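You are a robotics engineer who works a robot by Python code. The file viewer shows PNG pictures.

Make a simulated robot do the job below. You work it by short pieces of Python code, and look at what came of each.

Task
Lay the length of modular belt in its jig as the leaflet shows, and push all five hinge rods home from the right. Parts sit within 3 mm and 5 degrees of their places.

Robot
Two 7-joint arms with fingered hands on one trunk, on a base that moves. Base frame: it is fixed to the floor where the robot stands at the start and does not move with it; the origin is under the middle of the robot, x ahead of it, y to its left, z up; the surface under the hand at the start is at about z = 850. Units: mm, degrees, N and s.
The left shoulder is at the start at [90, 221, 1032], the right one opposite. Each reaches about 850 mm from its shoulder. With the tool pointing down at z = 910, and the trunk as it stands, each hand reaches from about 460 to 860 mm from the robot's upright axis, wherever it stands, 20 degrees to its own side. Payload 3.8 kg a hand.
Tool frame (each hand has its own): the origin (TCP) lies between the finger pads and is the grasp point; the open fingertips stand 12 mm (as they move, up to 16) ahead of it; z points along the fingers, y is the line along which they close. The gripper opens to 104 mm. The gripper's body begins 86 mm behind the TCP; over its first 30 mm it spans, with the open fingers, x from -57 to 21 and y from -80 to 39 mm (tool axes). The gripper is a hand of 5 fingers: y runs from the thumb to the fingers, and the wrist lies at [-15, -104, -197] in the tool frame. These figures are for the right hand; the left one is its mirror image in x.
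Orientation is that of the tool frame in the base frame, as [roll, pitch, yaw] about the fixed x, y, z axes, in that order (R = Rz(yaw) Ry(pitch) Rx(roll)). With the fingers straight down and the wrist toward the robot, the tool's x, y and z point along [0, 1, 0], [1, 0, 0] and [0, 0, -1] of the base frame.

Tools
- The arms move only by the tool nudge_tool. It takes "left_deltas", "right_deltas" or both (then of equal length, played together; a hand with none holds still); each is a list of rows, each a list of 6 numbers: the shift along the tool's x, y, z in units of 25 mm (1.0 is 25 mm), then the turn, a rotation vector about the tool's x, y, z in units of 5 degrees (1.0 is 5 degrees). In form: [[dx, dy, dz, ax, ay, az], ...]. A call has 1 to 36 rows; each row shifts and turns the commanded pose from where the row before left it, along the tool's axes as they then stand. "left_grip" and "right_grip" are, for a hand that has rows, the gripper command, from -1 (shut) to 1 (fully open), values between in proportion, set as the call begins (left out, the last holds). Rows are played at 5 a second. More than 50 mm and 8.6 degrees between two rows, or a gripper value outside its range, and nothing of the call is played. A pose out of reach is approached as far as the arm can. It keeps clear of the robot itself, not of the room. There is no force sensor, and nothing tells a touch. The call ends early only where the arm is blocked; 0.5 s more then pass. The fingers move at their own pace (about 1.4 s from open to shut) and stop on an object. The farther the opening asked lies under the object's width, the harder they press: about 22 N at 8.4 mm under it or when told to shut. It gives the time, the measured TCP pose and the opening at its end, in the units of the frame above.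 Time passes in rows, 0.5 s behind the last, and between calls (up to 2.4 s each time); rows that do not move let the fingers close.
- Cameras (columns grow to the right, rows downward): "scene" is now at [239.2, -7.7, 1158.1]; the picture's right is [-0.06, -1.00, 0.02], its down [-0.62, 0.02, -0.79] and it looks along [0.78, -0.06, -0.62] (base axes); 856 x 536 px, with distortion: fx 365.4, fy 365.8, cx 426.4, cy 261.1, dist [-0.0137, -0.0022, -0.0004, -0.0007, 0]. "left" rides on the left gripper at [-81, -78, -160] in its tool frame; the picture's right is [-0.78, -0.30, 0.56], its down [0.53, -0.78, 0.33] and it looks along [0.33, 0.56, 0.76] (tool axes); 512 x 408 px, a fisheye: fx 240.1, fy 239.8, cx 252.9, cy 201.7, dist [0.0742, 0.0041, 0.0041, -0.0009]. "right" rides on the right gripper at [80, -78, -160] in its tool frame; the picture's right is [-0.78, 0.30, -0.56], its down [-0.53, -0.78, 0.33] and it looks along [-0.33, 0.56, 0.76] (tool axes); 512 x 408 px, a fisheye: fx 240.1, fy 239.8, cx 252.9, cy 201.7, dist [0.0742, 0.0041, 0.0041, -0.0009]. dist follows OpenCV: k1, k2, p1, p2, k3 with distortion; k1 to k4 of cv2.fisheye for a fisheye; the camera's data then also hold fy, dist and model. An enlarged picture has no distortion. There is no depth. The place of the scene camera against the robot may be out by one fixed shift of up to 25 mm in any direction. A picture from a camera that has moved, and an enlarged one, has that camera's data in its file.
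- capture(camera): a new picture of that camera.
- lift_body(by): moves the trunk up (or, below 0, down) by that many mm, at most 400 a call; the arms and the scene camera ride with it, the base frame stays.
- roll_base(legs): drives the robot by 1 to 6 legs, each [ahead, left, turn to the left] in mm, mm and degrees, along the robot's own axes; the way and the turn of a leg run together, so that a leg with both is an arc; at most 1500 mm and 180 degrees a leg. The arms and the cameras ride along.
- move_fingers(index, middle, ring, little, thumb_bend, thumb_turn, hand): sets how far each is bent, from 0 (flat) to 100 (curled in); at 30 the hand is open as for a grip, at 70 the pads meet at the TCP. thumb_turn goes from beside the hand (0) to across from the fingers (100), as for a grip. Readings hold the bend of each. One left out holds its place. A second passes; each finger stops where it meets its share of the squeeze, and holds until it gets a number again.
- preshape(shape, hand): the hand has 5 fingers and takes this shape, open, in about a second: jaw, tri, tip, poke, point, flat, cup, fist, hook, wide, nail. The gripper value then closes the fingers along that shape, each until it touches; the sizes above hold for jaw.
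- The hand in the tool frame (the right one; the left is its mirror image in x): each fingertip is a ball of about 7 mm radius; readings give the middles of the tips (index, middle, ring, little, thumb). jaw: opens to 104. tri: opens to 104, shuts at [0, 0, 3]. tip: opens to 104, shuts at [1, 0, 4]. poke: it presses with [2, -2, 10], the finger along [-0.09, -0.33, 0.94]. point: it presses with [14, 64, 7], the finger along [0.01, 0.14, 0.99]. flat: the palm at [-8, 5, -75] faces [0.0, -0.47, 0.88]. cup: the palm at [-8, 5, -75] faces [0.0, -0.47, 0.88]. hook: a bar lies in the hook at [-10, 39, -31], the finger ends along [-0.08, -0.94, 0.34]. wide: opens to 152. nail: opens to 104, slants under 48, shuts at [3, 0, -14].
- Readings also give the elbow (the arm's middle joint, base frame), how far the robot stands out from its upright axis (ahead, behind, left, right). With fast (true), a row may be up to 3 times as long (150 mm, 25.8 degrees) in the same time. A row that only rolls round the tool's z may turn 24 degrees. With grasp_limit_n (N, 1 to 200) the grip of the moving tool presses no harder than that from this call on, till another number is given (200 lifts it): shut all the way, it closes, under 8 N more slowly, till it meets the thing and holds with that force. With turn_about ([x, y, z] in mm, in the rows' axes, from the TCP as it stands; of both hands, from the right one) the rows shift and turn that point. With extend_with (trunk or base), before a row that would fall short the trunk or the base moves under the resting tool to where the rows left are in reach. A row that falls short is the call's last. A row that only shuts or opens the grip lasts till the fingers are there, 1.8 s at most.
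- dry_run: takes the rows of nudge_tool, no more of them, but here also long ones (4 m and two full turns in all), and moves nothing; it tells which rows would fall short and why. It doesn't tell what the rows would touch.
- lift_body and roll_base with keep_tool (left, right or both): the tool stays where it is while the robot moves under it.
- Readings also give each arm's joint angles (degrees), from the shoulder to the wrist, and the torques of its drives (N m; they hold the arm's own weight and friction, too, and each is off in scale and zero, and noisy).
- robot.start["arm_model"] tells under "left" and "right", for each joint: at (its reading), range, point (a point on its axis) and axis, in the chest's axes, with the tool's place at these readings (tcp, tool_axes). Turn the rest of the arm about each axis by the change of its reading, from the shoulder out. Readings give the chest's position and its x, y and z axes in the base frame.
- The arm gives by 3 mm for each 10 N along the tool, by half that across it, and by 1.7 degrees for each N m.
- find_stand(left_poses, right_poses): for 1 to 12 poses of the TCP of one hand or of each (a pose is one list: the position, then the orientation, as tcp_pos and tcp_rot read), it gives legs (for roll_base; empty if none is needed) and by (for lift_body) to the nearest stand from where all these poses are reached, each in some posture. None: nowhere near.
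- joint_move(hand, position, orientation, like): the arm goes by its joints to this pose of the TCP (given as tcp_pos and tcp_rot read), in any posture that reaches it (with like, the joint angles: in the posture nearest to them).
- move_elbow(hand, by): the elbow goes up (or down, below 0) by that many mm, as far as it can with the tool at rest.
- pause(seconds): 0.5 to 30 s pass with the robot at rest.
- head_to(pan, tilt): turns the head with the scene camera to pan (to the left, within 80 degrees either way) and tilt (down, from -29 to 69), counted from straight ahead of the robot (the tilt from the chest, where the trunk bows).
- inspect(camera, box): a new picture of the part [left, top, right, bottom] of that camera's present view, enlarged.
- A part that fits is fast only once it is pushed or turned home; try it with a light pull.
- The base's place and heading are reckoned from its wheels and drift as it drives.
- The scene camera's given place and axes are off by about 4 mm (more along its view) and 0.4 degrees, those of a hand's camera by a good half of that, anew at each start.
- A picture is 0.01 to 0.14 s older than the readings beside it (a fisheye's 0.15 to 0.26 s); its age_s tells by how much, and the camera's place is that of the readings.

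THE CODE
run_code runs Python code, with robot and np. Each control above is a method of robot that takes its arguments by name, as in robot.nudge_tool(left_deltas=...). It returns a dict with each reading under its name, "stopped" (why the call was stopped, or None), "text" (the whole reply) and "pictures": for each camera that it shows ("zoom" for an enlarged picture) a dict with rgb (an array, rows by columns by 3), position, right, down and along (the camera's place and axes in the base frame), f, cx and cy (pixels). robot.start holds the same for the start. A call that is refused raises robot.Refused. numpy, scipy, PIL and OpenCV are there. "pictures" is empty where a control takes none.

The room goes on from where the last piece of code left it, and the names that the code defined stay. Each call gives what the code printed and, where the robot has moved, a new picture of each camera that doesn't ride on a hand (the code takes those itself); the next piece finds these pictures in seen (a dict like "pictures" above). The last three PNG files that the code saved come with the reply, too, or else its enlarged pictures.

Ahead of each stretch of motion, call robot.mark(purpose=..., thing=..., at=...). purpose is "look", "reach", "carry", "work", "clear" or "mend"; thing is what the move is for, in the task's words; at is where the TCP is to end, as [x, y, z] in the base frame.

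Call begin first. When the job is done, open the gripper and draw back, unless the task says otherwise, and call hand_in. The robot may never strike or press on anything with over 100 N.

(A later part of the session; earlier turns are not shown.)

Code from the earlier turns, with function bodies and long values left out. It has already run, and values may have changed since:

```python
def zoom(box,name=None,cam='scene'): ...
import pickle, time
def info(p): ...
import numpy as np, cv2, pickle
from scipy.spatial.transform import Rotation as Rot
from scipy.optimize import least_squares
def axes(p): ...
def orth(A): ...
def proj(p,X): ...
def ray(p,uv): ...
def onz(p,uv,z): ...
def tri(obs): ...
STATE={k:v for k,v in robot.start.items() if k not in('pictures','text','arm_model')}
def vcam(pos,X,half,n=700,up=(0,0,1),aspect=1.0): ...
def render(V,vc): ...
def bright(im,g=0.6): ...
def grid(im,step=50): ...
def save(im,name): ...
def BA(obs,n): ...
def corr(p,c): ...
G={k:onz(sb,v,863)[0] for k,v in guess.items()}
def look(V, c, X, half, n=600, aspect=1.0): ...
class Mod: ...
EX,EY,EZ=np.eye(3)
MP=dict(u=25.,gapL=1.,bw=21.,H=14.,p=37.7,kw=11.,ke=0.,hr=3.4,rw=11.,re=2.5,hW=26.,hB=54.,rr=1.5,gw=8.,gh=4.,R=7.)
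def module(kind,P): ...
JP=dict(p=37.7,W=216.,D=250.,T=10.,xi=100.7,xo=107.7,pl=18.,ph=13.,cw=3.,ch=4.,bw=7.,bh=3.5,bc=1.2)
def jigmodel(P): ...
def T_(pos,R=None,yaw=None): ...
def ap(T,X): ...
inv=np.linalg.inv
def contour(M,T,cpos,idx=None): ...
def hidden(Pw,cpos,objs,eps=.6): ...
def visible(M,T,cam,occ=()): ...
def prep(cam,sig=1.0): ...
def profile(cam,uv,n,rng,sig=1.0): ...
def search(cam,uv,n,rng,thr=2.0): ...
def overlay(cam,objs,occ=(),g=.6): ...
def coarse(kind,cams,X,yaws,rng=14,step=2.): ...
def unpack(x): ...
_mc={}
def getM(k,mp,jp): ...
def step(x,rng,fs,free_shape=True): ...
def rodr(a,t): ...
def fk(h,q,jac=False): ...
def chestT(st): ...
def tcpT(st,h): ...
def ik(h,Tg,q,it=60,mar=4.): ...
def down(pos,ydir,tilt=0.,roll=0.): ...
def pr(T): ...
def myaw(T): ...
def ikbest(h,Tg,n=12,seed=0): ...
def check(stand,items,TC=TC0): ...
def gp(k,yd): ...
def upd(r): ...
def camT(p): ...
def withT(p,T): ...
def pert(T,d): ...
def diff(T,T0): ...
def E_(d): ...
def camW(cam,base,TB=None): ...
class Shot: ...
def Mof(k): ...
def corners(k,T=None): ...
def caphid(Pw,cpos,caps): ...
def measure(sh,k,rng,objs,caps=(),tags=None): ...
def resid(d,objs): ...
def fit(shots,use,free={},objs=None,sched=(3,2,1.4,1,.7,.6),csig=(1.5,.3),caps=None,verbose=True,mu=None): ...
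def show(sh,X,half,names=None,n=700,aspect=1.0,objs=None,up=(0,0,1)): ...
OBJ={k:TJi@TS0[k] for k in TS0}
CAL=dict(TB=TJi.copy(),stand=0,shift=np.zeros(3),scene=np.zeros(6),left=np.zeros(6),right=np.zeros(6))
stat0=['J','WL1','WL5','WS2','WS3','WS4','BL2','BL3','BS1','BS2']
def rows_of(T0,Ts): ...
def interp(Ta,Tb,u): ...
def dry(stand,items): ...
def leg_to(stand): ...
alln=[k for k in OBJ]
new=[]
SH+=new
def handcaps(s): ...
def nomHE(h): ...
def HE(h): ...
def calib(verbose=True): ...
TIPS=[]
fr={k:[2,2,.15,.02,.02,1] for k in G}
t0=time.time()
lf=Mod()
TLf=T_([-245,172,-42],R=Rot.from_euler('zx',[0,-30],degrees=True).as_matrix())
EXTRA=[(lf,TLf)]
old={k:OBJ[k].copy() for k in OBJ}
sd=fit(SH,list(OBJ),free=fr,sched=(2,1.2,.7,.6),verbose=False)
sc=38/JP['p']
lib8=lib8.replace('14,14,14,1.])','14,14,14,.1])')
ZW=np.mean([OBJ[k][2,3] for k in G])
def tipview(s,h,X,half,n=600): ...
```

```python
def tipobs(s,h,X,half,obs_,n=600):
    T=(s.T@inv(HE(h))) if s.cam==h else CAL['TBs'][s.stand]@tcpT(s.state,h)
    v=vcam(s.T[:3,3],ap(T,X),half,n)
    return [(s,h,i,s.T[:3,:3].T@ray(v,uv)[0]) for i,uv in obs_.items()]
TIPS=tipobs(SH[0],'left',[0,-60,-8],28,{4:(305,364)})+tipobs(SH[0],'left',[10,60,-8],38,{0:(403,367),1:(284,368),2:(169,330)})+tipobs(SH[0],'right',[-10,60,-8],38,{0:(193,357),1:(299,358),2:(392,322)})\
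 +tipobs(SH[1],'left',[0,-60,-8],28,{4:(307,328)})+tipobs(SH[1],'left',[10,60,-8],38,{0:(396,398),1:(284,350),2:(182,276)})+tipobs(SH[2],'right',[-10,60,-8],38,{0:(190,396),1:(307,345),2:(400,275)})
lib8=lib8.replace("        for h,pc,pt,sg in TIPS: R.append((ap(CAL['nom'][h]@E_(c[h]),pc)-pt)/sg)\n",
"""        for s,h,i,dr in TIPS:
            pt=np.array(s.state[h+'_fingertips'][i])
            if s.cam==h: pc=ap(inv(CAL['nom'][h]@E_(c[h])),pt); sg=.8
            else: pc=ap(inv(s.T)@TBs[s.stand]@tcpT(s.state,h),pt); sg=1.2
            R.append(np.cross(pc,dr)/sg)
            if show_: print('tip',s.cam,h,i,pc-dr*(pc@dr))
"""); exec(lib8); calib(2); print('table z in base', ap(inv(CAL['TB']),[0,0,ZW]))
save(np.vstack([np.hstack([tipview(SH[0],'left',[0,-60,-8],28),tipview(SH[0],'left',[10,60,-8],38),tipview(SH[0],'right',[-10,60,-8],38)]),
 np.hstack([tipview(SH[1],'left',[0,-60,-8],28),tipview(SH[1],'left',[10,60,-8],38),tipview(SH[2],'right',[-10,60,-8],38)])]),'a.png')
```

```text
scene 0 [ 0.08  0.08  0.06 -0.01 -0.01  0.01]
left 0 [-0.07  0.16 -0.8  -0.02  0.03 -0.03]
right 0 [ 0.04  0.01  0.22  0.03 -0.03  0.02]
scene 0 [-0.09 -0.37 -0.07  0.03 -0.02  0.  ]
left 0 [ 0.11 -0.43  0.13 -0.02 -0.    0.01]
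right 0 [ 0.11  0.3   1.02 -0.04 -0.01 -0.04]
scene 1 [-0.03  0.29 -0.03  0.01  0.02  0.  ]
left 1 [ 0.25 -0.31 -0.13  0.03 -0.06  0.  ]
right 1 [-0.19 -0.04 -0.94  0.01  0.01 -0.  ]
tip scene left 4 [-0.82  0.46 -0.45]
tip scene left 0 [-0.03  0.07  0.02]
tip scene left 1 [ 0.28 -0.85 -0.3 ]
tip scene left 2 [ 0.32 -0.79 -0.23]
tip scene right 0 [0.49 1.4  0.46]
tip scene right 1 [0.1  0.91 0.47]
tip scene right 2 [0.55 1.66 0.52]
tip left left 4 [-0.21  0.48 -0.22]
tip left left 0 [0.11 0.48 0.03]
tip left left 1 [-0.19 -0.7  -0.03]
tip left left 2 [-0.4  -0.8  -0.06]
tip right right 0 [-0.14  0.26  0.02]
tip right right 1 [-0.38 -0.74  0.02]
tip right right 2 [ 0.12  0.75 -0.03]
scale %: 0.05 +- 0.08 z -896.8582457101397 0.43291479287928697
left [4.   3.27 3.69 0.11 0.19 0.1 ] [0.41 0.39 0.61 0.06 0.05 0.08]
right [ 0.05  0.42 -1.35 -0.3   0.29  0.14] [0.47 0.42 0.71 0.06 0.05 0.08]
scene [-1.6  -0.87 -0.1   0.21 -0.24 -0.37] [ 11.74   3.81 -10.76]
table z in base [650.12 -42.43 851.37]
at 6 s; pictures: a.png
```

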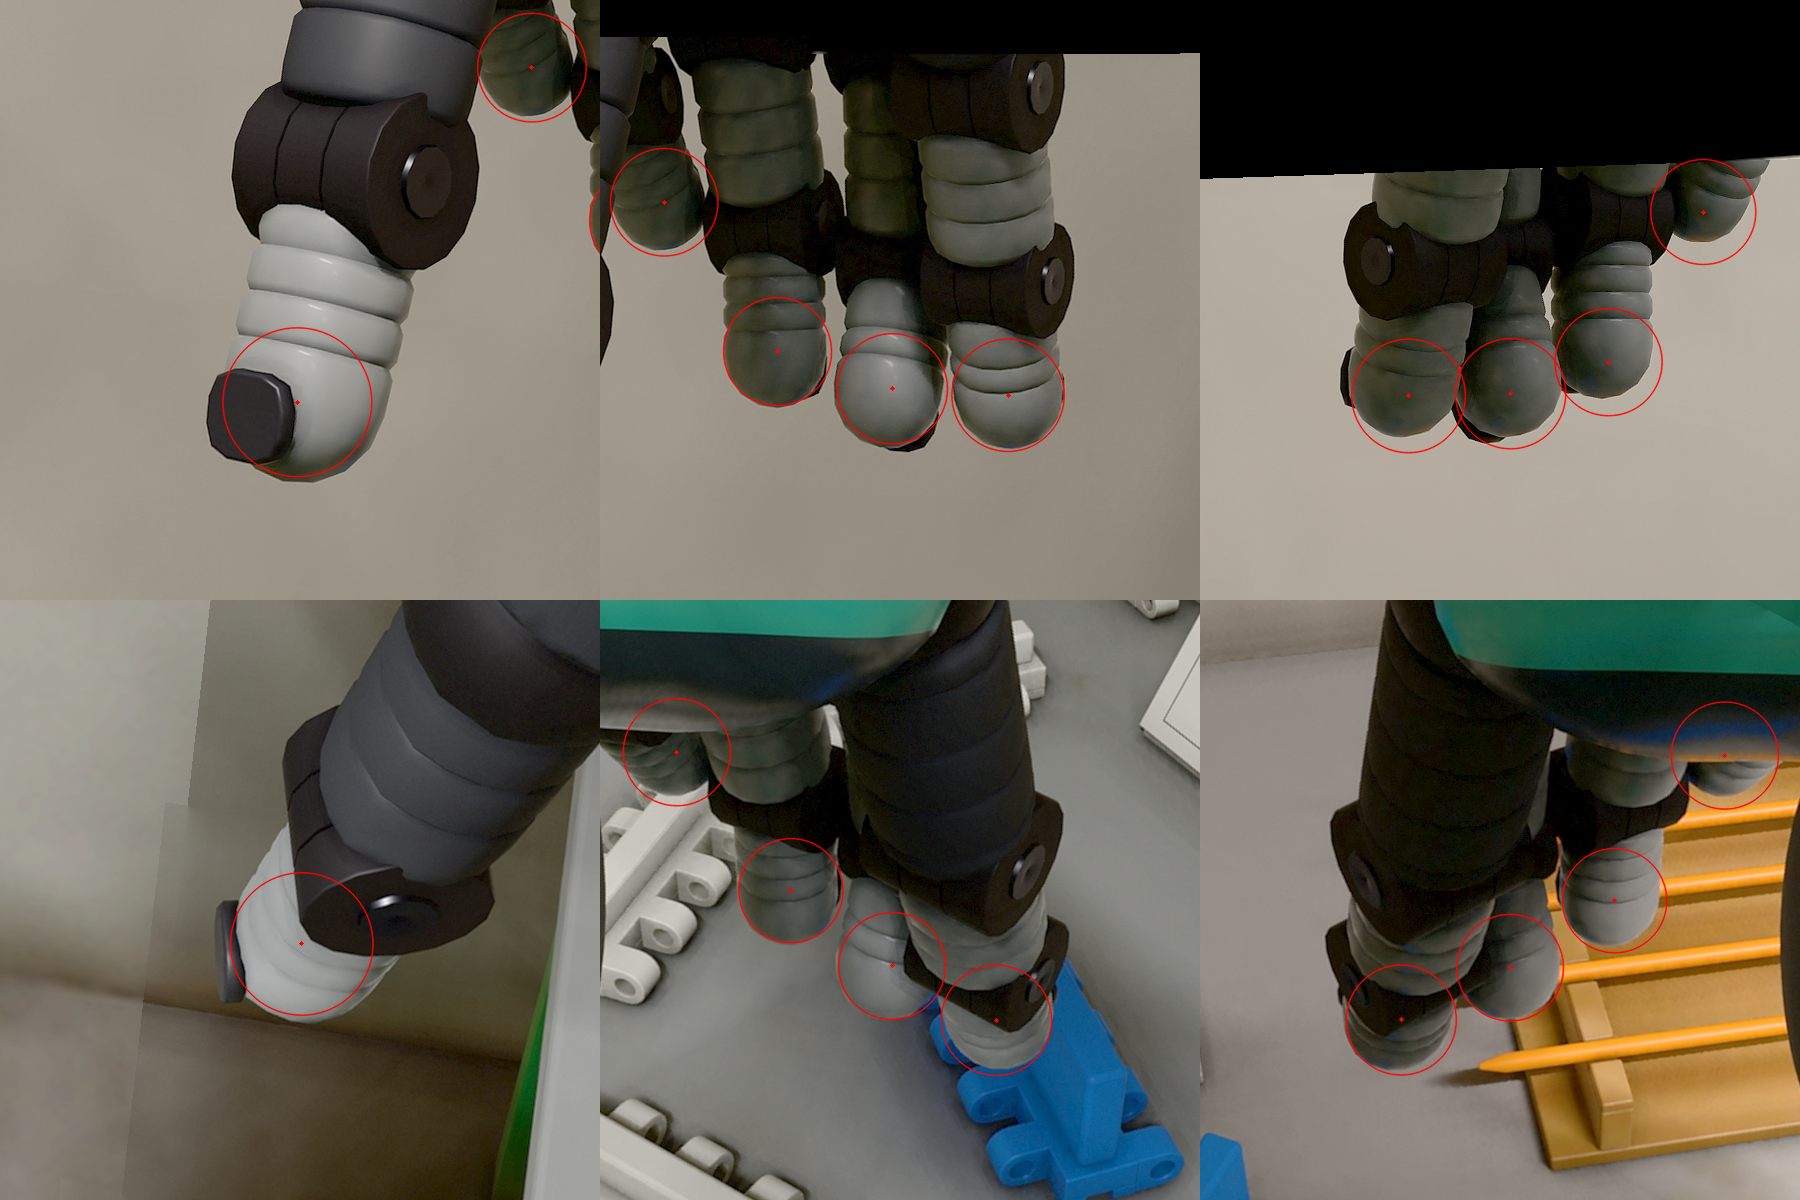

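```python
lib9=r'''
def readW(h): return CAL['TB']@tcpT(STATE,h)
def plan(T0,wps,vmax=210.,wmax=41.,acc=420.):
    """wps: list of T or (T, speed, blend). Returns fine poses and their times."""
    P=[T0]; V=[]; B=[]
    for w in wps:
        w=w if isinstance(w,tuple) else (w,)
        P.append(w[0]); V.append(w[1] if len(w)>1 and w[1] else vmax); B.append(w[2] if len(w)>2 else 45.)
    k=vmax/wmax
    def ln(a,b): d=diff(b,a); return max(np.linalg.norm(d[:3]),np.linalg.norm(d[3:])*k,1e-6)
    L=[ln(P[i],P[i+1]) for i in range(len(V))]; pts=[T0]; vs=[V[0]]; start=T0
    for i in range(len(V)):
        last=i==len(V)-1
        b1=0 if last else min(B[i],L[i]*(.5 if i else .9)); b2=0 if last else min(B[i],L[i+1]*(.5 if i+2<len(V) else .9))
        end=interp(P[i],P[i+1],1-b1/L[i]); n=max(2,int(ln(start,end)/2))
        for u in np.linspace(0,1,n+1)[1:]: pts.append(interp(start,end,u)); vs.append(V[i])
        start=end
        if not last and b1>0:
            nx=interp(P[i+1],P[i+2],b2/L[i+1]); n=max(4,int((b1+b2)/2))
            for u in np.linspace(0,1,n+1)[1:]:
                pts.append(interp(interp(end,P[i+1],u),interp(P[i+1],nx,u),u)); vs.append(V[i]*(1-u)+V[i+1]*u)
            start=nx
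    ds=np.array([ln(pts[i],pts[i+1]) for i in range(len(pts)-1)]); v=np.array(vs,float); v[0]=v[-1]=0
    for i in range(len(ds)): v[i+1]=min(v[i+1],np.sqrt(v[i]**2+2*acc*ds[i]))
    for i in range(len(ds))[::-1]: v[i]=min(v[i],np.sqrt(v[i+1]**2+2*acc*.7*ds[i]))
    t=np.r_[0,np.cumsum(2*ds/np.maximum(v[:-1]+v[1:],1e-3))]
    return pts,t
def sample(pts,t,n):
    out=[]
    for tt in np.linspace(0,t[-1],n+1)[1:]:
        i=min(np.searchsorted(t,tt,'right')-1,len(pts)-2); out.append(interp(pts[i],pts[i+1],np.clip((tt-t[i])/max(t[i+1]-t[i],1e-9),0,1)))
    return out
def gv(mm): return float(np.clip(mm/52.-1,-1,1))
def mkrows(paths,hold=0,**kw):
    S={}
    for h,w in paths.items():
        pts,t=plan(EST[h],w,**kw); S[h]=sample(pts,t,max(1,int(np.ceil(t[-1]/.2))))
    n=max(len(v) for v in S.values())+hold
    return {h:v+[v[-1]]*(n-len(v)) for h,v in S.items()}
def dryrun(paths,**kw):
    S=mkrows(paths,**kw); n=len(next(iter(S.values())))
    if n>36: S={h:v[1::2]+[v[-1]] for h,v in S.items()}
    r=robot.dry_run(**{h+'_deltas':rows_of(EST[h],v) for h,v in S.items()}); return n,r['text'].split('\n')[0]
def go(paths,grip={},hold=0,limit=None,gain=None,check=True,**kw):
    S=mkrows(paths,hold,**kw); n=len(next(iter(S.values())))
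    if check:
        n_,tx=dryrun(paths,**kw)
        if 'every row is in reach' not in tx: raise RuntimeError(tx)
    for a in range(0,n,36):
        args={h+'_deltas':rows_of(EST[h],v[a:a+36]) for h,v in S.items()}
        for h,g in grip.items(): args[h+'_grip']=gv(g)
        if limit: args['grasp_limit_n']=limit
        far={h:np.linalg.norm(diff(v[a:a+36][-1],EST[h])*[1,1,1,4,4,4]) for h,v in S.items()}
        r=upd(robot.nudge_tool(**args))
        for h,v in S.items():
            EST[h]=v[a:a+36][-1].copy(); e=diff(readW(h),EST[h]); g=(.6 if far[h]>80 else 0.) if gain is None else gain
            if r['stopped'] or np.linalg.norm(e[:3])>4: g=1.
            print('%s rows %d at %s err %s gap %.1f elbow %s'%(h,n,np.round(EST[h][:3,3],1),e,STATE[h+'_finger_gap'],np.round(ap(CAL['TB'],STATE[h+'_elbow']))))
            EST[h]=pert(EST[h],e*g)
        if r['stopped']: raise RuntimeError('stopped')
    return r
def mark(purpose,thing,T):
    robot.mark(purpose=purpose,thing=thing,at=[round(float(a),1) for a in ap(inv(CAL['TB']),T[:3,3])])
def up(T,dz,dx=0,dy=0): T=T.copy(); T[:3,3]+=[dx,dy,dz]; return T
'''
exec(lib9)
EST={h:readW(h) for h in('left','right')}
Tg=down(OBJ['WL1'][:3,3]+[0,0,27],myaw(OBJ['WL1'])-90)
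print(EST['left'][:3,3],EST['right'][:3,3],dryrun({'left':[up(Tg,120),up(Tg,45)]}))
mark('reach','long white module for row 1',up(Tg,45))
r=upd(robot.preshape(shape='tri',hand='left')); print(r['text'])
```

```text
[-223.47   54.66  304.24] [184.49 -34.36 334.94] (16, 'every row is in reach')
time_s: 7.1
left_tcp_pos: [788.7, 141.2, 1201.1]
left_tcp_rot: [-179.9, 0.1, 66.9]
left_finger_gap: 101.8
left_shape: tri
left_bend: [31.0, 30.0, 93.0, 92.0, 30.0, 97.0]
left_fingertips: [[-8.1, 58.1, 2.5], [9.2, 58.8, 4.1], [25.9, -6.7, -51.9], [36.8, -9.2, -56.4], [0.5, -59.7, 1.8]]
left_joint angles: [89.8, 25.4, -33.1, 88.3, 44.7, -114.3, 31.9]
left_joint torques: [16.91, 0.51, 4.71, 2.09, -0.5, 0.69, -0.2]
left_elbow: [619.6, 387.5, 1143.9]
right_tcp_pos: [545.7, -198.3, 1231.8]
right_tcp_rot: [-179.8, 0.0, 67.0]
right_finger_gap: 103.6
right_shape: jaw
right_bend: [30.0, 30.0, 30.0, 30.0, 30.0, 97.0]
right_fingertips: [[6.1, 58.3, 3.2], [-11.0, 59.1, 3.9], [-27.9, 59.3, 0.7], [-43.0, 57.3, -18.7], [-0.6, -58.7, 1.8]]
right_joint angles: [-2.0, 132.7, 38.0, 104.0, 114.8, -68.6, 38.8]
right_joint torques: [12.56, 4.92, 5.0, -6.37, -0.23, 0.87, -0.04]
right_elbow: [124.2, -224.2, 1359.6]
trunk travel left (down, up): [-233.0, 224.0]
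robot x, y, heading: [193.7, 207.4, -23.0]
stands out: [648.0, 383.0, 409.0, 504.0]
chest position: [201.8, 203.7, 1161.2]
chest axes: [[0.9121, -0.3881, -0.1319], [0.3916, 0.9202, 0.0], [0.1214, -0.0517, 0.9913]]
head pan, tilt: [0.0, 37.9]
at 7 s; pictures: scene
```

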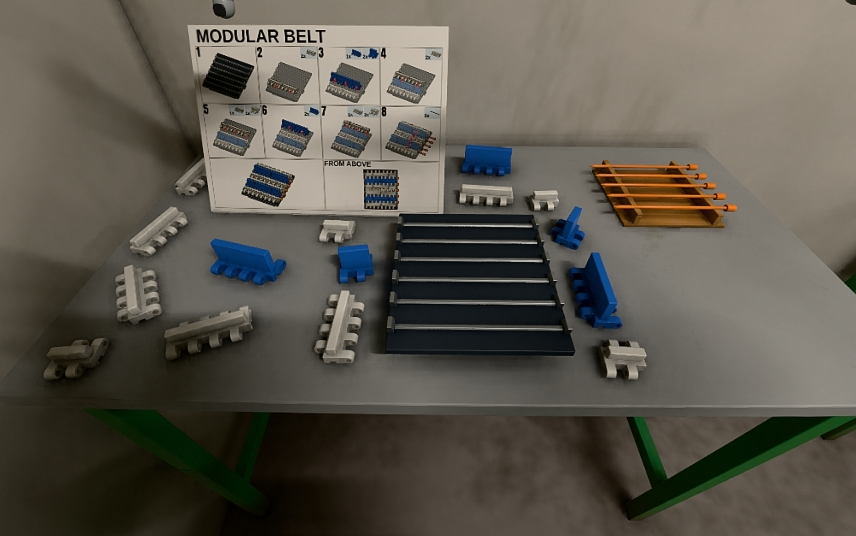

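```python
r=go({'left':[up(Tg,120),up(Tg,45)]},grip={'left':28})
print(r['text'])
sl=Shot('left'); sl.cover(np.concatenate([corners('WL1'),corners('BS1')])); sl.cover(corners('J'),tile=(140,140)); 
fit([sl],['J','WL1','BS1'],csig=(2,.4),sched=(4,3,2,1.4,1,.7,.6))
print('tcp by vision - est',diff(sl.T@inv(HE('left')),EST['left']))
ss=Shot('scene'); ss.cover(ap(EST['left'],[[-60,-90,-130],[60,80,60],[60,-90,60],[-60,80,-130]])); ss.cover(corners('J')); fit([ss],['J','WL1','BS1'],sched=(2,1,.7))
save(show(sl,OBJ['WL1'][:3,3]+[0,0,30],90,n=800,aspect=1.3),'a.png')
save(show(ss,EST['left'][:3,3]+[0,0,20],100,n=1000,aspect=1.2),'b.png')
```

```text
left rows 16 at [-175.8  -68.9   26.5] err [ 0.87 -0.91  0.37  0.    0.1  -0.09] gap 27.6 elbow [-456. -302.  106.]
time_s: 10.6
left_tcp_pos: [655.2, 145.8, 923.7]
left_tcp_rot: [-179.9, 0.0, -24.9]
left_finger_gap: 27.6
left_shape: tri
left_bend: [59.0, 59.0, 95.0, 96.0, 59.0, 100.0]
left_fingertips: [[-9.6, 20.9, 3.9], [9.3, 21.0, 4.6], [25.7, -7.7, -55.2], [36.5, -7.9, -61.6], [0.2, -22.1, 2.6]]
left_joint angles: [48.9, 42.5, -34.4, 106.3, 88.1, -89.0, -45.9]
left_joint torques: [13.09, 3.42, 6.22, 3.59, 0.29, 0.61, -0.21]
left_elbow: [552.9, 496.4, 1003.1]
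right_tcp_pos: [545.7, -198.3, 1231.8]
right_tcp_rot: [-179.8, 0.0, 67.0]
right_finger_gap: 103.6
right_shape: jaw
right_bend: [30.0, 30.0, 30.0, 30.0, 30.0, 97.0]
right_fingertips: [[6.1, 58.3, 3.2], [-11.0, 59.1, 3.9], [-27.9, 59.3, 0.7], [-43.0, 57.3, -18.7], [-0.6, -58.7, 1.8]]
right_joint angles: [-2.1, 132.7, 38.0, 104.1, 114.8, -68.5, 38.9]
right_joint torques: [12.83, 4.97, 4.83, -6.44, -0.23, 0.83, -0.03]
right_elbow: [125.9, -223.5, 1360.2]
left joints allow a turn about the tool's z of: [140.0, -190.0]
trunk travel left (down, up): [-233.0, 224.0]
robot x, y, heading: [193.7, 207.4, -23.0]
stands out: [558.0, 383.0, 486.0, 504.0]
chest position: [202.1, 203.6, 1161.1]
chest axes: [[0.9122, -0.3882, -0.1311], [0.3916, 0.9201, 0.0], [0.1206, -0.0513, 0.9914]]
head pan, tilt: [0.0, 37.9]
l/J:155,0.12 l/WL1:191,0.13
 cam left [ 1.28 -1.33  1.96 -0.01 -0.26 -0.06]
tcp by vision - est [ 0.62 -0.23  1.47 -0.06 -0.32 -0.13]
s/J:358,0.10 s/WL1:49,0.09 s/BS1:12,0.11
 cam scene [ 0.2   0.15 -0.19  0.02  0.05  0.  ]
at 11 s; pictures: scene, a.png, b.png
```

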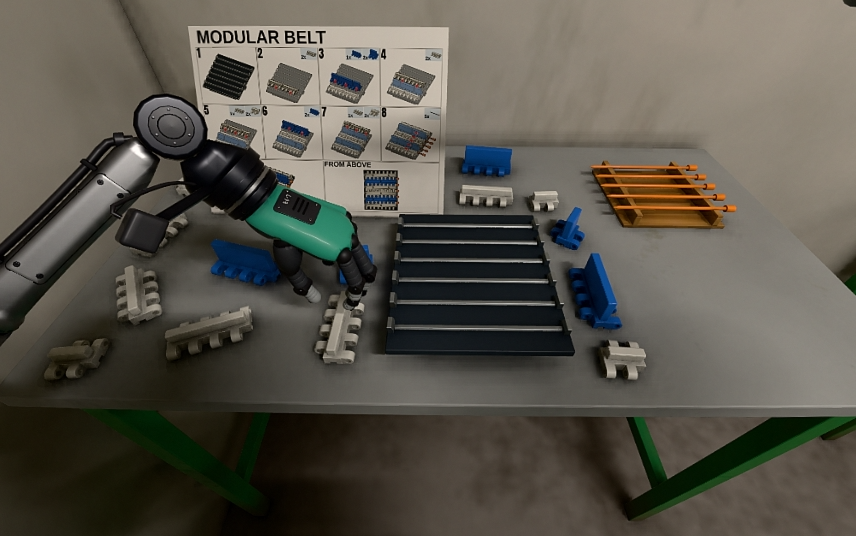

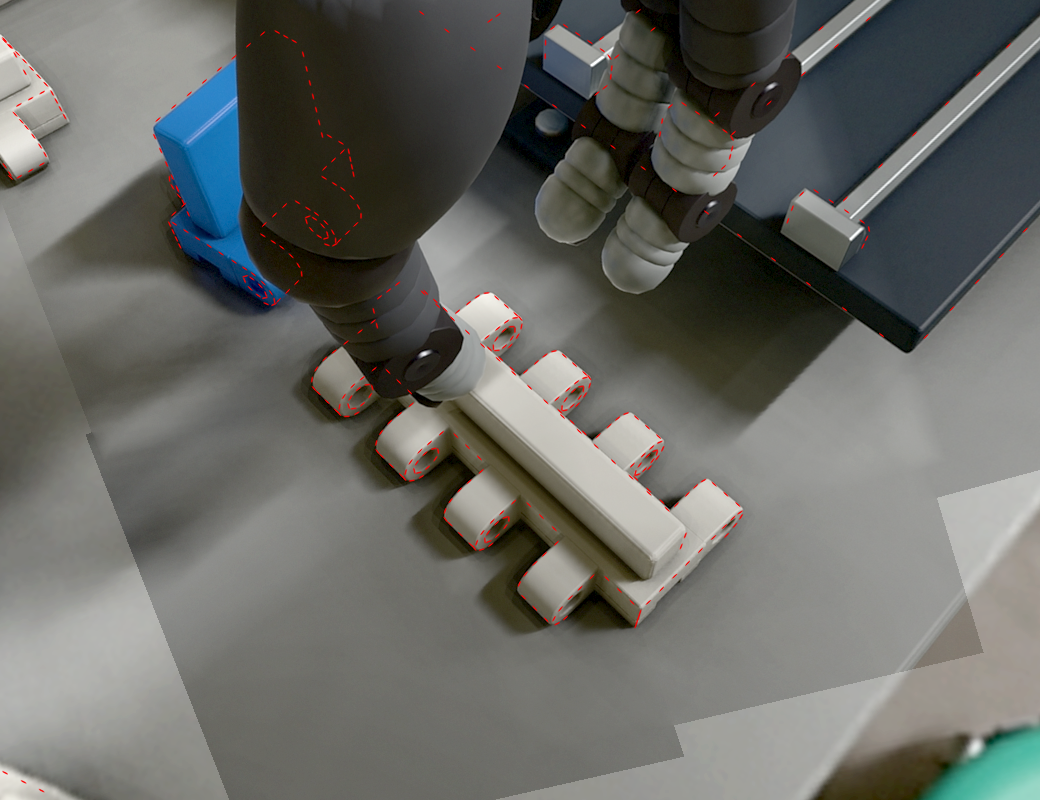

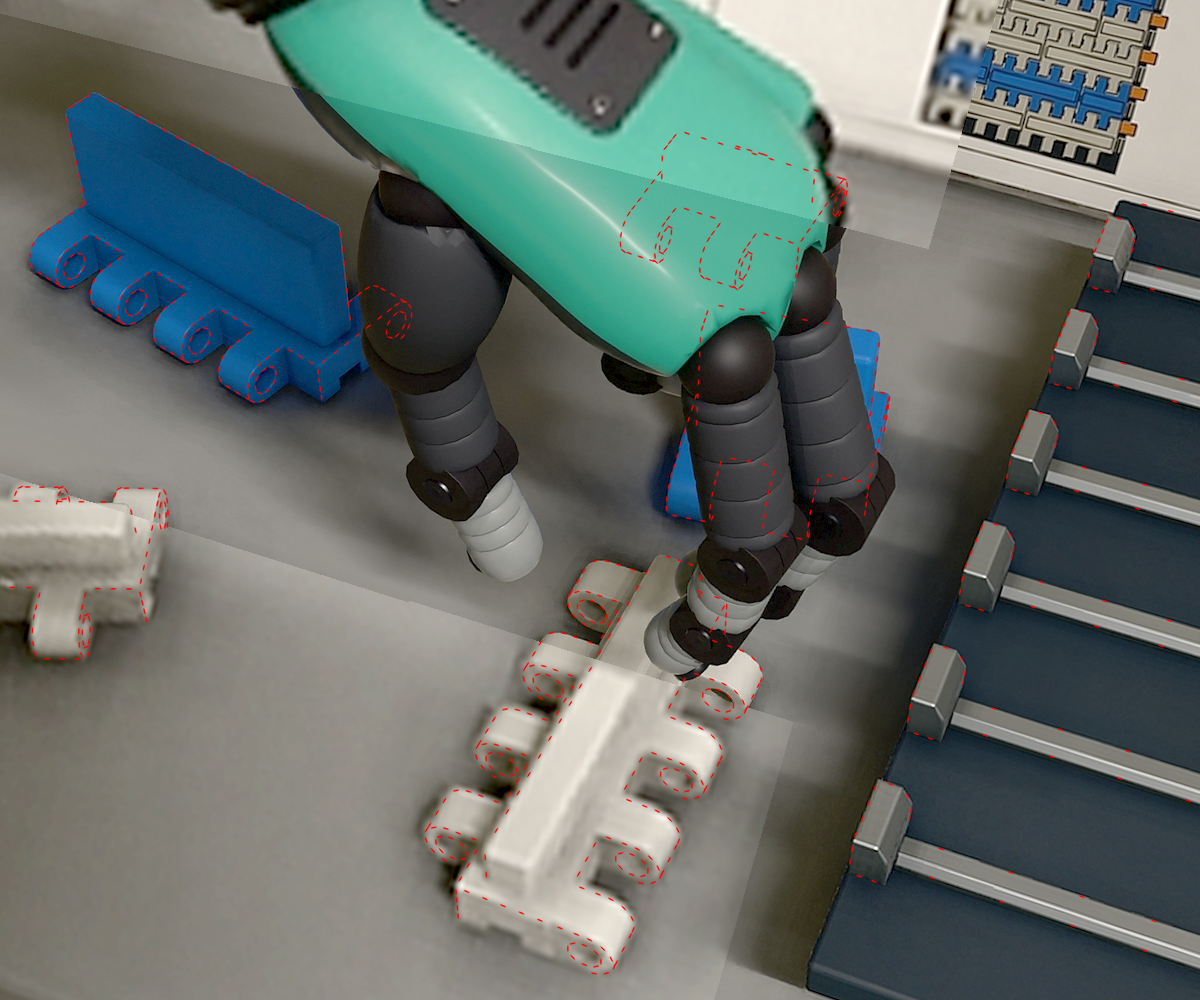

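```python
va=vcam(sl.T[:3,3],OBJ['WL1'][:3,3]+[0,0,30],90,800,aspect=1.3); vb=vcam(ss.T[:3,3],EST['left'][:3,3]+[0,0,20],100,1000,aspect=1.2)
Tt=sl.T@inv(HE('left'))
for nm,a,b in (('thumbIP',(423,360),(437,490)),('PIP',(767,95),(735,569)),('DIP',(710,211),(700,641)),('index',(638,257),(677,645)),('thumb',(448,366),(506,545))):
    Xq,e=tri([(va,a),(vb,b)]); print(nm,ap(inv(Tt),Xq),e,ap(inv(EST['left']),Xq))
print('mm/px',np.linalg.norm(EST['left'][:3,3]-ss.T[:3,3])/vb['f'])
# outline of the thumb, hand, wrist and camera on planes of the tool frame
def onplane(v,uv,T,x0):
    d=ray(v,uv)@T[:3,:3]; o=ap(inv(T),v['position']); return o+d*((x0-o[0])/d[:,0])[:,None]
print(onplane(vb,[(468,555),(407,480),(385,380),(360,260),(378,175),(300,90)],Tt,0))
print(onplane(vb,[(720,660),(770,610),(810,540),(775,350)],Tt,-9))
save(np.hstack([tipview(sl,'left',[0,0,-8],40,800),tipview(ss,'left',[0,0,-8],40,800)]),'a.png')
```

```text
thumbIP [ -9.38 -31.68 -17.88] [0.76 0.76] [ -9.51 -31.18 -19.18]
PIP [-19.16  36.12 -35.31] [0.6 0.6] [-19.43  36.5  -37.  ]
DIP [-17.92  29.62 -10.31] [0.88 0.88] [-18.19  30.14 -11.96]
index [-9.45 21.58  4.14] [0.96 0.96] [-9.72 22.2   2.54]
thumb [ -1.46 -21.54   3.13] [0.21 0.21] [ -1.63 -20.9    1.79]
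mm/px 0.20674274363533363
[[   0.    -31.53   12.09]
 [   0.    -44.97   -5.33]
 [   0.    -47.85  -33.13]
 [   0.    -50.69  -63.67]
 [   0.    -44.81  -86.06]
 [   0.    -59.52 -100.62]]
[[ -9.    30.25   6.28]
 [ -9.    39.92 -13.89]
 [ -9.    46.56 -37.01]
 [ -9.    37.04 -81.15]]
at 11 s; pictures: a.png
```

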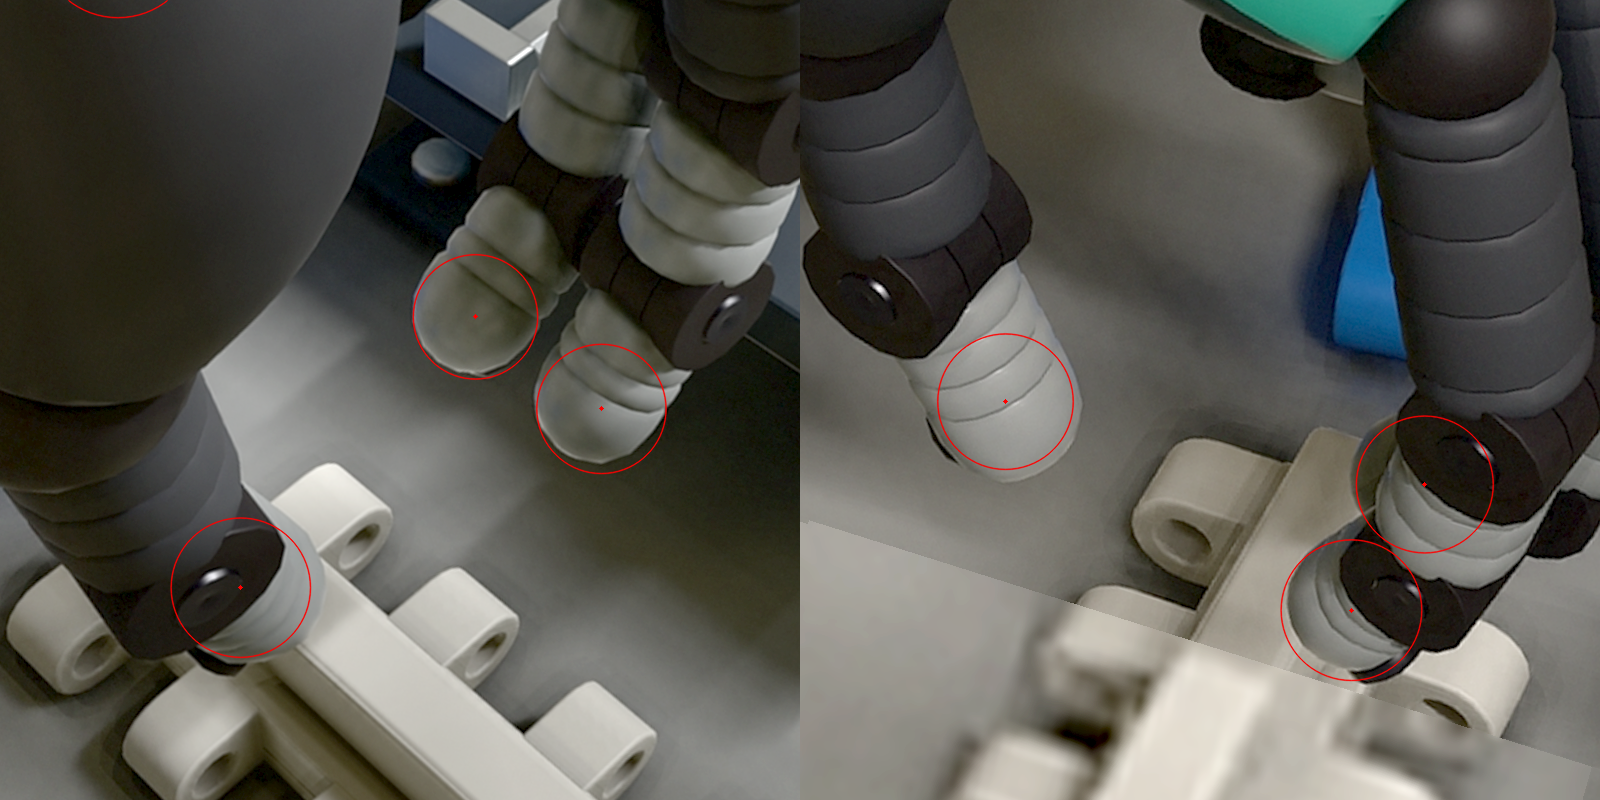

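```python
def grasppose(k,side,dx=0.,tilt=-2.5,z=None):
    T=OBJ[k]; z=(25.8 if k[0]=='W' else 42.) if z is None else z
    return down(ap(T,[dx,0,z]),myaw(T)+side,tilt)
def grip(h,mm,limit=None,rows=1):
    a={h+'_deltas':[[0]*6]*rows,h+'_grip':gv(mm)}
    if limit: a['grasp_limit_n']=limit
    r=upd(robot.nudge_tool(**a)); print('t',STATE['time_s'],'gap',STATE[h+'_finger_gap'],STATE[h+'_bend'],STATE[h+'_fingertips']); return r
Tg=grasppose('WL1',-90)
mark('reach','long white module for row 1',Tg)
go({'left':[(up(Tg,20),None,12),(Tg,60)]})
r=grip('left',0,limit=12); print(r['text'])
sl=Shot('left'); sl.cover(corners('WL1')); sl.cover(corners('J'),tile=(140,140))
w0=OBJ['WL1'].copy()
sd=fit([sl],['J','WL1'],free={'WL1':[2,2,2,3,3,3]},csig=(1.5,.3),sched=(3,2,1.4,1,.7,.6)); print(diff(OBJ['WL1'],w0),sd)
Tt=sl.T@inv(HE('left')); print('tcp by vision - est',diff(Tt,EST['left']))
save(show(sl,OBJ['WL1'][:3,3]+[0,0,15],60,n=900,aspect=1.3),'a.png')
```

```text
left rows 4 at [-175.8  -68.9  -19.7] err [ 0.14 -1.01  0.47  0.    0.1   0.01] gap 27.6 elbow [-457. -323.   89.]
t 13.0 gap 7.6 [67.0, 67.0, 96.0, 97.0, 66.0, 100.0] [[-8.0, 10.0, 4.2], [8.5, 10.4, 3.6], [24.8, -7.2, -56.6], [36.0, -8.0, -63.0], [0.1, -11.4, 3.2]]
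time_s: 13.0
left_tcp_pos: [655.6, 146.5, 877.7]
left_tcp_rot: [177.6, -0.1, -24.8]
left_finger_gap: 7.6
left_shape: tri
left_bend: [67.0, 67.0, 96.0, 97.0, 66.0, 100.0]
left_fingertips: [[-8.0, 10.0, 4.2], [8.5, 10.4, 3.6], [24.8, -7.2, -56.6], [36.0, -8.0, -63.0], [0.1, -11.4, 3.2]]
left_joint angles: [43.6, 43.7, -35.4, 104.5, 87.8, -82.9, -51.7]
left_joint torques: [12.49, 3.51, 6.39, 3.75, 0.46, 0.57, -0.22]
left_elbow: [533.8, 504.8, 986.3]
right_tcp_pos: [545.8, -198.3, 1231.7]
right_tcp_rot: [-179.8, 0.0, 67.0]
right_finger_gap: 103.6
right_shape: jaw
right_bend: [30.0, 30.0, 30.0, 30.0, 30.0, 97.0]
right_fingertips: [[6.1, 58.3, 3.2], [-11.0, 59.1, 3.9], [-27.9, 59.3, 0.7], [-43.0, 57.3, -18.7], [-0.6, -58.7, 1.8]]
right_joint angles: [-2.0, 132.7, 38.1, 104.0, 114.8, -68.7, 38.8]
right_joint torques: [13.02, 5.16, 4.93, -6.35, -0.21, 0.83, -0.02]
right_elbow: [125.5, -222.7, 1360.1]
left joints allow a turn about the tool's z of: [140.0, -120.0]
trunk travel left (down, up): [-233.0, 224.0]
robot x, y, heading: [193.7, 207.4, -23.0]
stands out: [558.0, 383.0, 491.0, 504.0]
chest position: [202.7, 202.5, 1160.8]
chest axes: [[0.9121, -0.3881, -0.1323], [0.3916, 0.9202, 0.0], [0.1218, -0.0518, 0.9912]]
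head pan, tilt: [0.0, 37.9]
l/J:178,0.14 l/WL1:70,0.20
 cam left [ 2.57 -0.76  0.27 -0.02 -0.21 -0.08]
[ 1.14  1.3  -0.95  3.19  7.88  0.83] {'WL1': array([0.51, 0.26, 0.65, 0.36, 0.45, 0.22])}
tcp by vision - est [ 1.29 -0.67 -0.02  0.02 -0.15 -0.1 ]
at 13 s; pictures: scene, a.png
```

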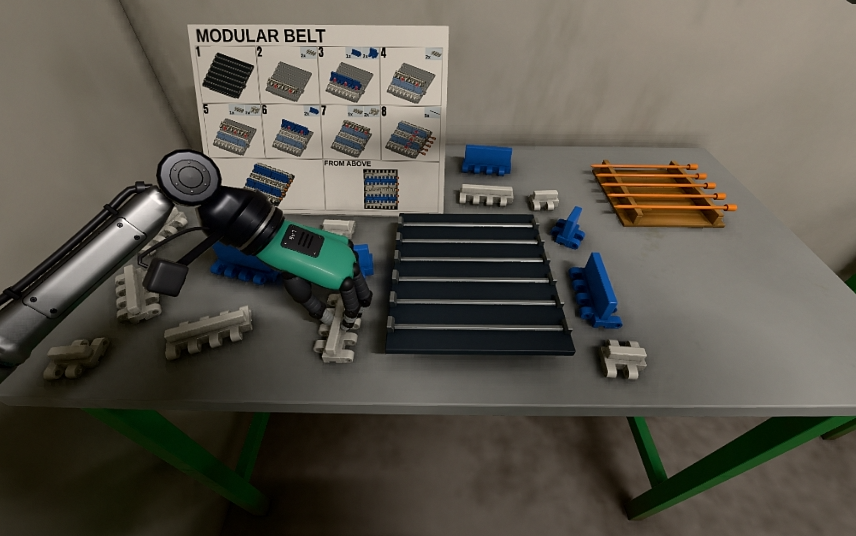

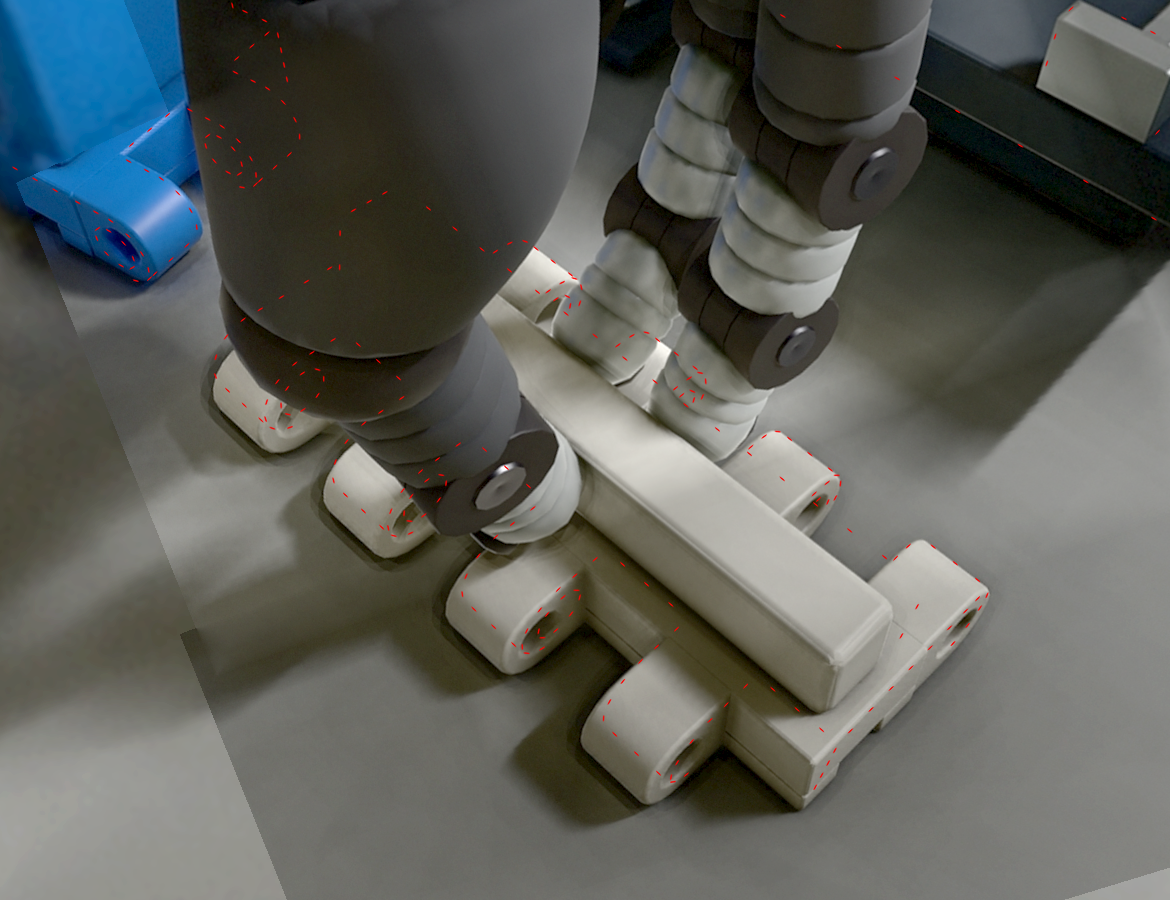

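```python
lib10=r'''
def module(kind,P):
    n=4 if kind[1]=='L' else 2; L=n*P['u']-P['gapL']; h=L/2; b=P['bw']/2; H=P['H']; q=P['p']/2; R=H/2
    top=P['hW'] if kind[0]=='W' else P['hB']; a=h-P['re']; w=P['rw']/2; rr=P['rr']; M=Mod(); rb=0.4; g=P['gw']/2; gh=P['gh']
    M.box([-h,-b,0],[h,b,H]); M.box([-a+.3,-w+.3,H-1],[a-.3,w-.3,top-.3])
    nv=4 if kind[0]=='W' else 12
    for s in (1,-1):
        M.cur=0
        M.edge([-a,s*w,top],[a,s*w,top],EZ,s*EY,rr,8*n,m=0.06,k=0)
        M.edge([s*a,-w,top],[s*a,w,top],EZ,s*EX,rr,4,m=0.25,k=0)
        for s2 in (1,-1): M.edge([s*a,s2*w,H],[s*a,s2*w,top],s*EX,s2*EY,rr,nv,m=0.2 if nv==4 else .08,k=0)
        M.cur=4
        M.edge([-a,s*w,H],[a,s*w,H],EZ,s*EY,0,6*n,m=0.06,k=2)
        M.edge([s*a,-w,H],[s*a,w,H],EZ,s*EX,0,4,m=0.25,k=2)
        M.cur=1
        M.edge([s*h,-b,H],[s*h,b,H],EZ,s*EX,rb,8,m=.08)
        M.edge([s*h,-s*b,0],[s*h,-s*b,H],s*EX,-s*EY,rb,6,m=.12)
        M.cur=5
        for s2 in (1,-1): M.edge([s*h,s2*g,0],[s*h,s2*b,0],-EZ,s*EX,rb,3,m=.2,k=0)
        for i in range(n):
            x0=s*(h-P['ke']-i*P['u']); x1=x0-s*P['kw']; x2=x0-s*P['u'] if i<n-1 else -s*h
            M.cur=1
            M.edge([x1,s*b,H],[x2,s*b,H],EZ,s*EY,rb,5,m=.15)
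            M.cur=5
            M.edge([x1,s*b,0],[x2,s*b,0],-EZ,s*EY,rb,3,m=.25,k=0)
            lo,hi=min(x0,x1),max(x0,x1)
            th=np.radians(np.linspace(-90,90,9)); N=np.c_[0*th,s*np.cos(th),np.sin(th)]
            M.sol.append((np.r_[N,[EX,-EX,-s*EY]],np.r_[N@[0,s*q,R]+R-.15,hi,-lo,-b+1]))
            M.cur=2
            xs=np.linspace(lo+1.5,hi-1.5,5)
            M.pts(np.c_[xs,0*xs+s*q,0*xs+R],R,EZ,s*EY,EX,0); M.pts(np.c_[xs,0*xs+s*q,0*xs+R],R,-EZ,s*EY,EX,0)
            for xe,sx in ((lo,-1),(hi,1)):
                M.cur=2
                M.edge([xe,s*b,H],[xe,s*q,H],EZ,sx*EX,.7,4,m=.15,k=0)
                M.edge([xe,s*b,0],[xe,s*q,0],-EZ,sx*EX,.7,3,m=.2,k=0)
                th=np.radians(np.linspace(-80,80,11)); N=np.c_[0*th,s*np.cos(th),np.sin(th)]
                M.pts(np.array([xe-sx*.7,s*q,R])+N*(R-.7),.7,N,sx*EX,np.cross(N,EX),0)
                M.cur=3
                th=np.radians(np.arange(0,360,30)); N=np.c_[0*th,np.cos(th),np.sin(th)]
                M.pts(np.array([xe,s*q,R])+N*P['hr'],0,sx*EX,sx*EX,np.cross(N,EX),2)
    return M.done()
def handballs(st,h):
    """spheres of the hand in its tool frame"""
    sx=1 if h=='right' else -1; tips=np.array(st[h+'_fingertips']); out=[]
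    def chain(ps):
        for (a,ra),(b,rb) in zip(ps[:-1],ps[1:]):
            n=max(2,int(np.linalg.norm(np.array(b)-a)/5))
            for u in np.linspace(0,1,n+1): out.append((np.array(a)*(1-u)+np.array(b)*u,ra*(1-u)+rb*u))
    t=tips[4]; c=(60+t[1])/48.
    chain([(t,8.5),(t+[0,-13*c+1.5*(1-c),-20],11.5),([0,-33*c-52*(1-c),-48],13),([0,-30*c-38*(1-c),-70],17.5),([0,-28,-90],18)])
    for i in range(4):
        t=tips[i]; c=(58-t[1])/48.; root=np.array([[10,28,-80],[-10,31,-80],[-28,29,-80],[-45,24,-84]][i])*[sx,1,1]
        if t[2]<-35: chain([(t,8),(root+[0,-5,35],11),(root,11)])
        else: chain([(t,7.5),(t+[0,11*c,-14],9.5),(t+[0,20*c-6*(1-c),-39],11.5),(root,11)])
    for xx in (8,-15,-38): chain([([xx*sx,20,-85],18),([xx*sx*.7-5*sx,-45,-125],24)])
    chain([([-15*sx,-45,-120],32),([-15*sx,-71,-153],40),([-15*sx,-104,-197],42)])
    return out
def handcaps(s):
    out=[]
    for h in ('left','right'):
        T=(s.T@inv(HE(h))) if s.cam==h else CAL['TBs'].get(s.stand,CAL['TB'])@tcpT(s.state,h)
        out+=[(ap(T,p),r+(0 if s.cam==h else 1.5)) for p,r in handballs(s.state,h)]
        if s.cam!=h:
            out.append((ap(T,[80 if h=='right' else -80,-85,-170]),36))
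            w=ap(T,[-15 if h=='right' else 15,-104,-197]); e=ap(CAL['TBs'].get(s.stand,CAL['TB']),s.state[h+'_elbow'])
            out+=[(w*(1-u)+e*u,48) for u in np.linspace(0,1,12)]
    return out
def show(sh,X,half,names=None,n=700,aspect=1.0,objs=None,up=(0,0,1),mask=True,g=.6):
    objs=OBJ if objs is None else objs; v=sh.view(X,half,n,aspect,up); names=list(objs) if names is None else names
    im=bright(v['rgb'],g).copy(); caps=handcaps(sh) if mask else []; allo={k:(Mof(k),objs[k]) for k in objs}
    for k in names:
        idx,uv,nn,sil=visible(*allo[k],v,[allo[j] for j in allo if j!=k]+EXTRA)
        if not len(idx): continue
        hid=caphid(ap(objs[k],contour(allo[k][0],objs[k],v['position'],idx)[0]),v['position'],caps)
        for p,q in zip(uv[~hid],nn[~hid]):
            t=np.array([q[1],-q[0]])*2.
            cv2.line(im,tuple(np.round((p-t)*16).astype(int)),tuple(np.round((p+t)*16).astype(int)),(255,0,0),1,cv2.LINE_AA,4)
    return im
'''
exec(lib10); _mc.clear()
OBJ['WL1']=w0.copy(); sl.T=sl.T0.copy()
sl.cover(corners('BS1'))
sd=fit([sl],['J','WL1','BS1'],free={'WL1':[2,2,1,1,1,3]},csig=(1.5,.3),sched=(3,2,1.4,1,.7,.5,.4)); print(diff(OBJ['WL1'],w0),sd)
Tt=sl.T@inv(HE('left')); print('tcp by vision - est',diff(Tt,EST['left']))
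save(show(sl,OBJ['WL1'][:3,3]+[0,0,15],60,n=900,aspect=1.3),'a.png')
```

```text
l/J:212,0.19 l/WL1:91,0.13 l/BS1:60,0.13
 cam left [ 1.78 -0.94  1.15  0.   -0.11 -0.1 ]
[ 1.94  0.37  0.01  0.92  1.41 -0.87] {'WL1': array([0.31, 0.21, 0.49, 0.42, 0.69, 0.25])}
tcp by vision - est [ 0.26 -0.81  0.74  0.04 -0.05 -0.13]
at 13 s; pictures: a.png
```

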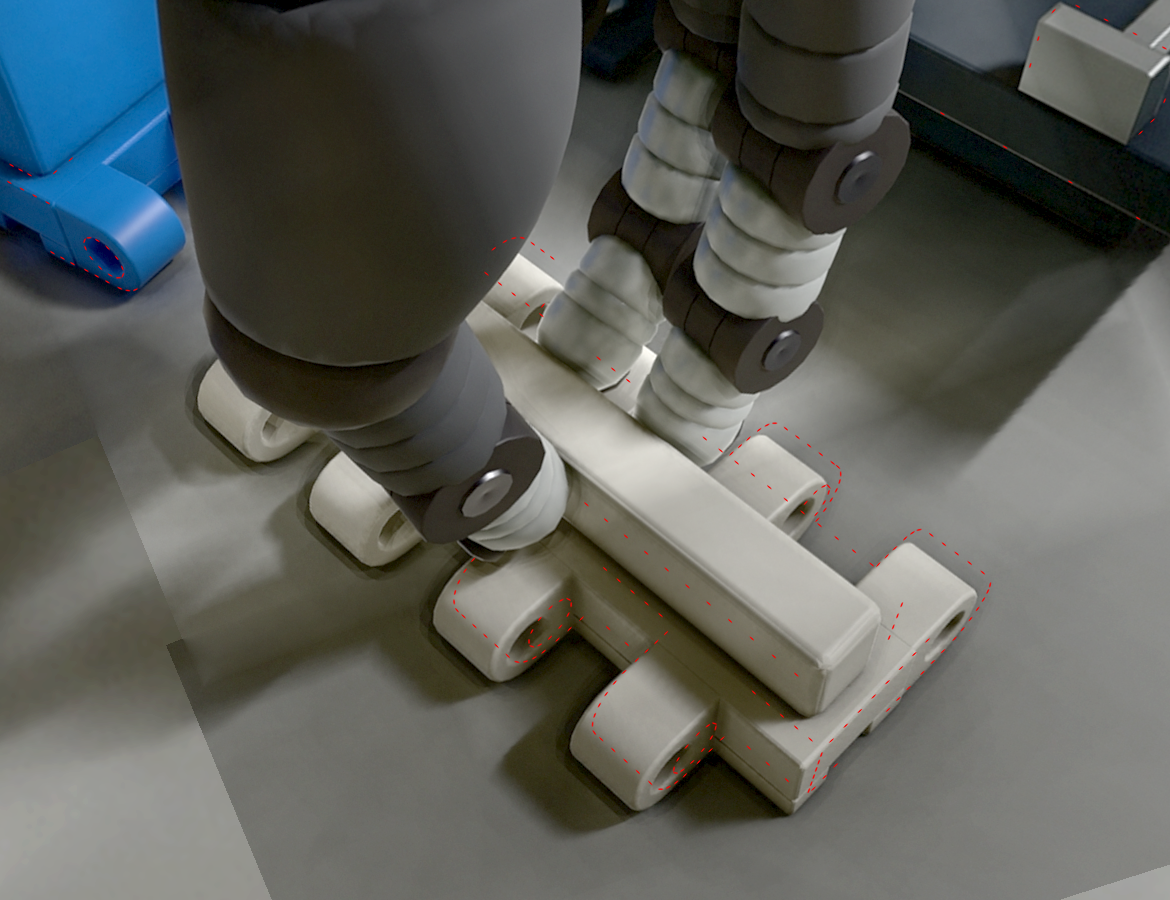

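```python
def debug(sh,k,rng):
    ds=measure(sh,k,rng,OBJ,handcaps(sh)); ims=[]
    for d in ds:
        c=withT(sh.z[d['j']],sh.T); im=cv2.resize(bright(c['rgb']),None,fx=2,fy=2,interpolation=cv2.INTER_CUBIC)
        uv=proj(c,ap(OBJ[k],contour(Mof(k),OBJ[k],c['position'],d['idx'])[0]))
        for a,b in zip(uv,d['tg']):
            cv2.line(im,tuple(np.round(a*2+.5).astype(int)),tuple(np.round(b*2+.5).astype(int)),(255,0,0),1); cv2.circle(im,tuple(np.round(b*2+.5).astype(int)),2,(0,255,0),-1)
        ims.append(im); print(d['j'],d['ntot'],len(d['idx']),d['ppm'],c['f'])
    return ims
ims=debug(sl,'WL1',2.5); print(len(sl.z)); ims=ims[:4]
while len(ims)<4: ims.append(ims[0]*0)
save(np.vstack([np.hstack(ims[:2]),np.hstack(ims[2:])])[::1,::1],'a.png')
```

```text
0 15 14 6.775808256191545 1413.3
1 92 83 7.186836675320206 1367.9
2 10 7 6.626476265251202 1342.7
3 71 68 6.898588869498137 1291.8
9
at 13 s; pictures: none, as the robot has not moved
```

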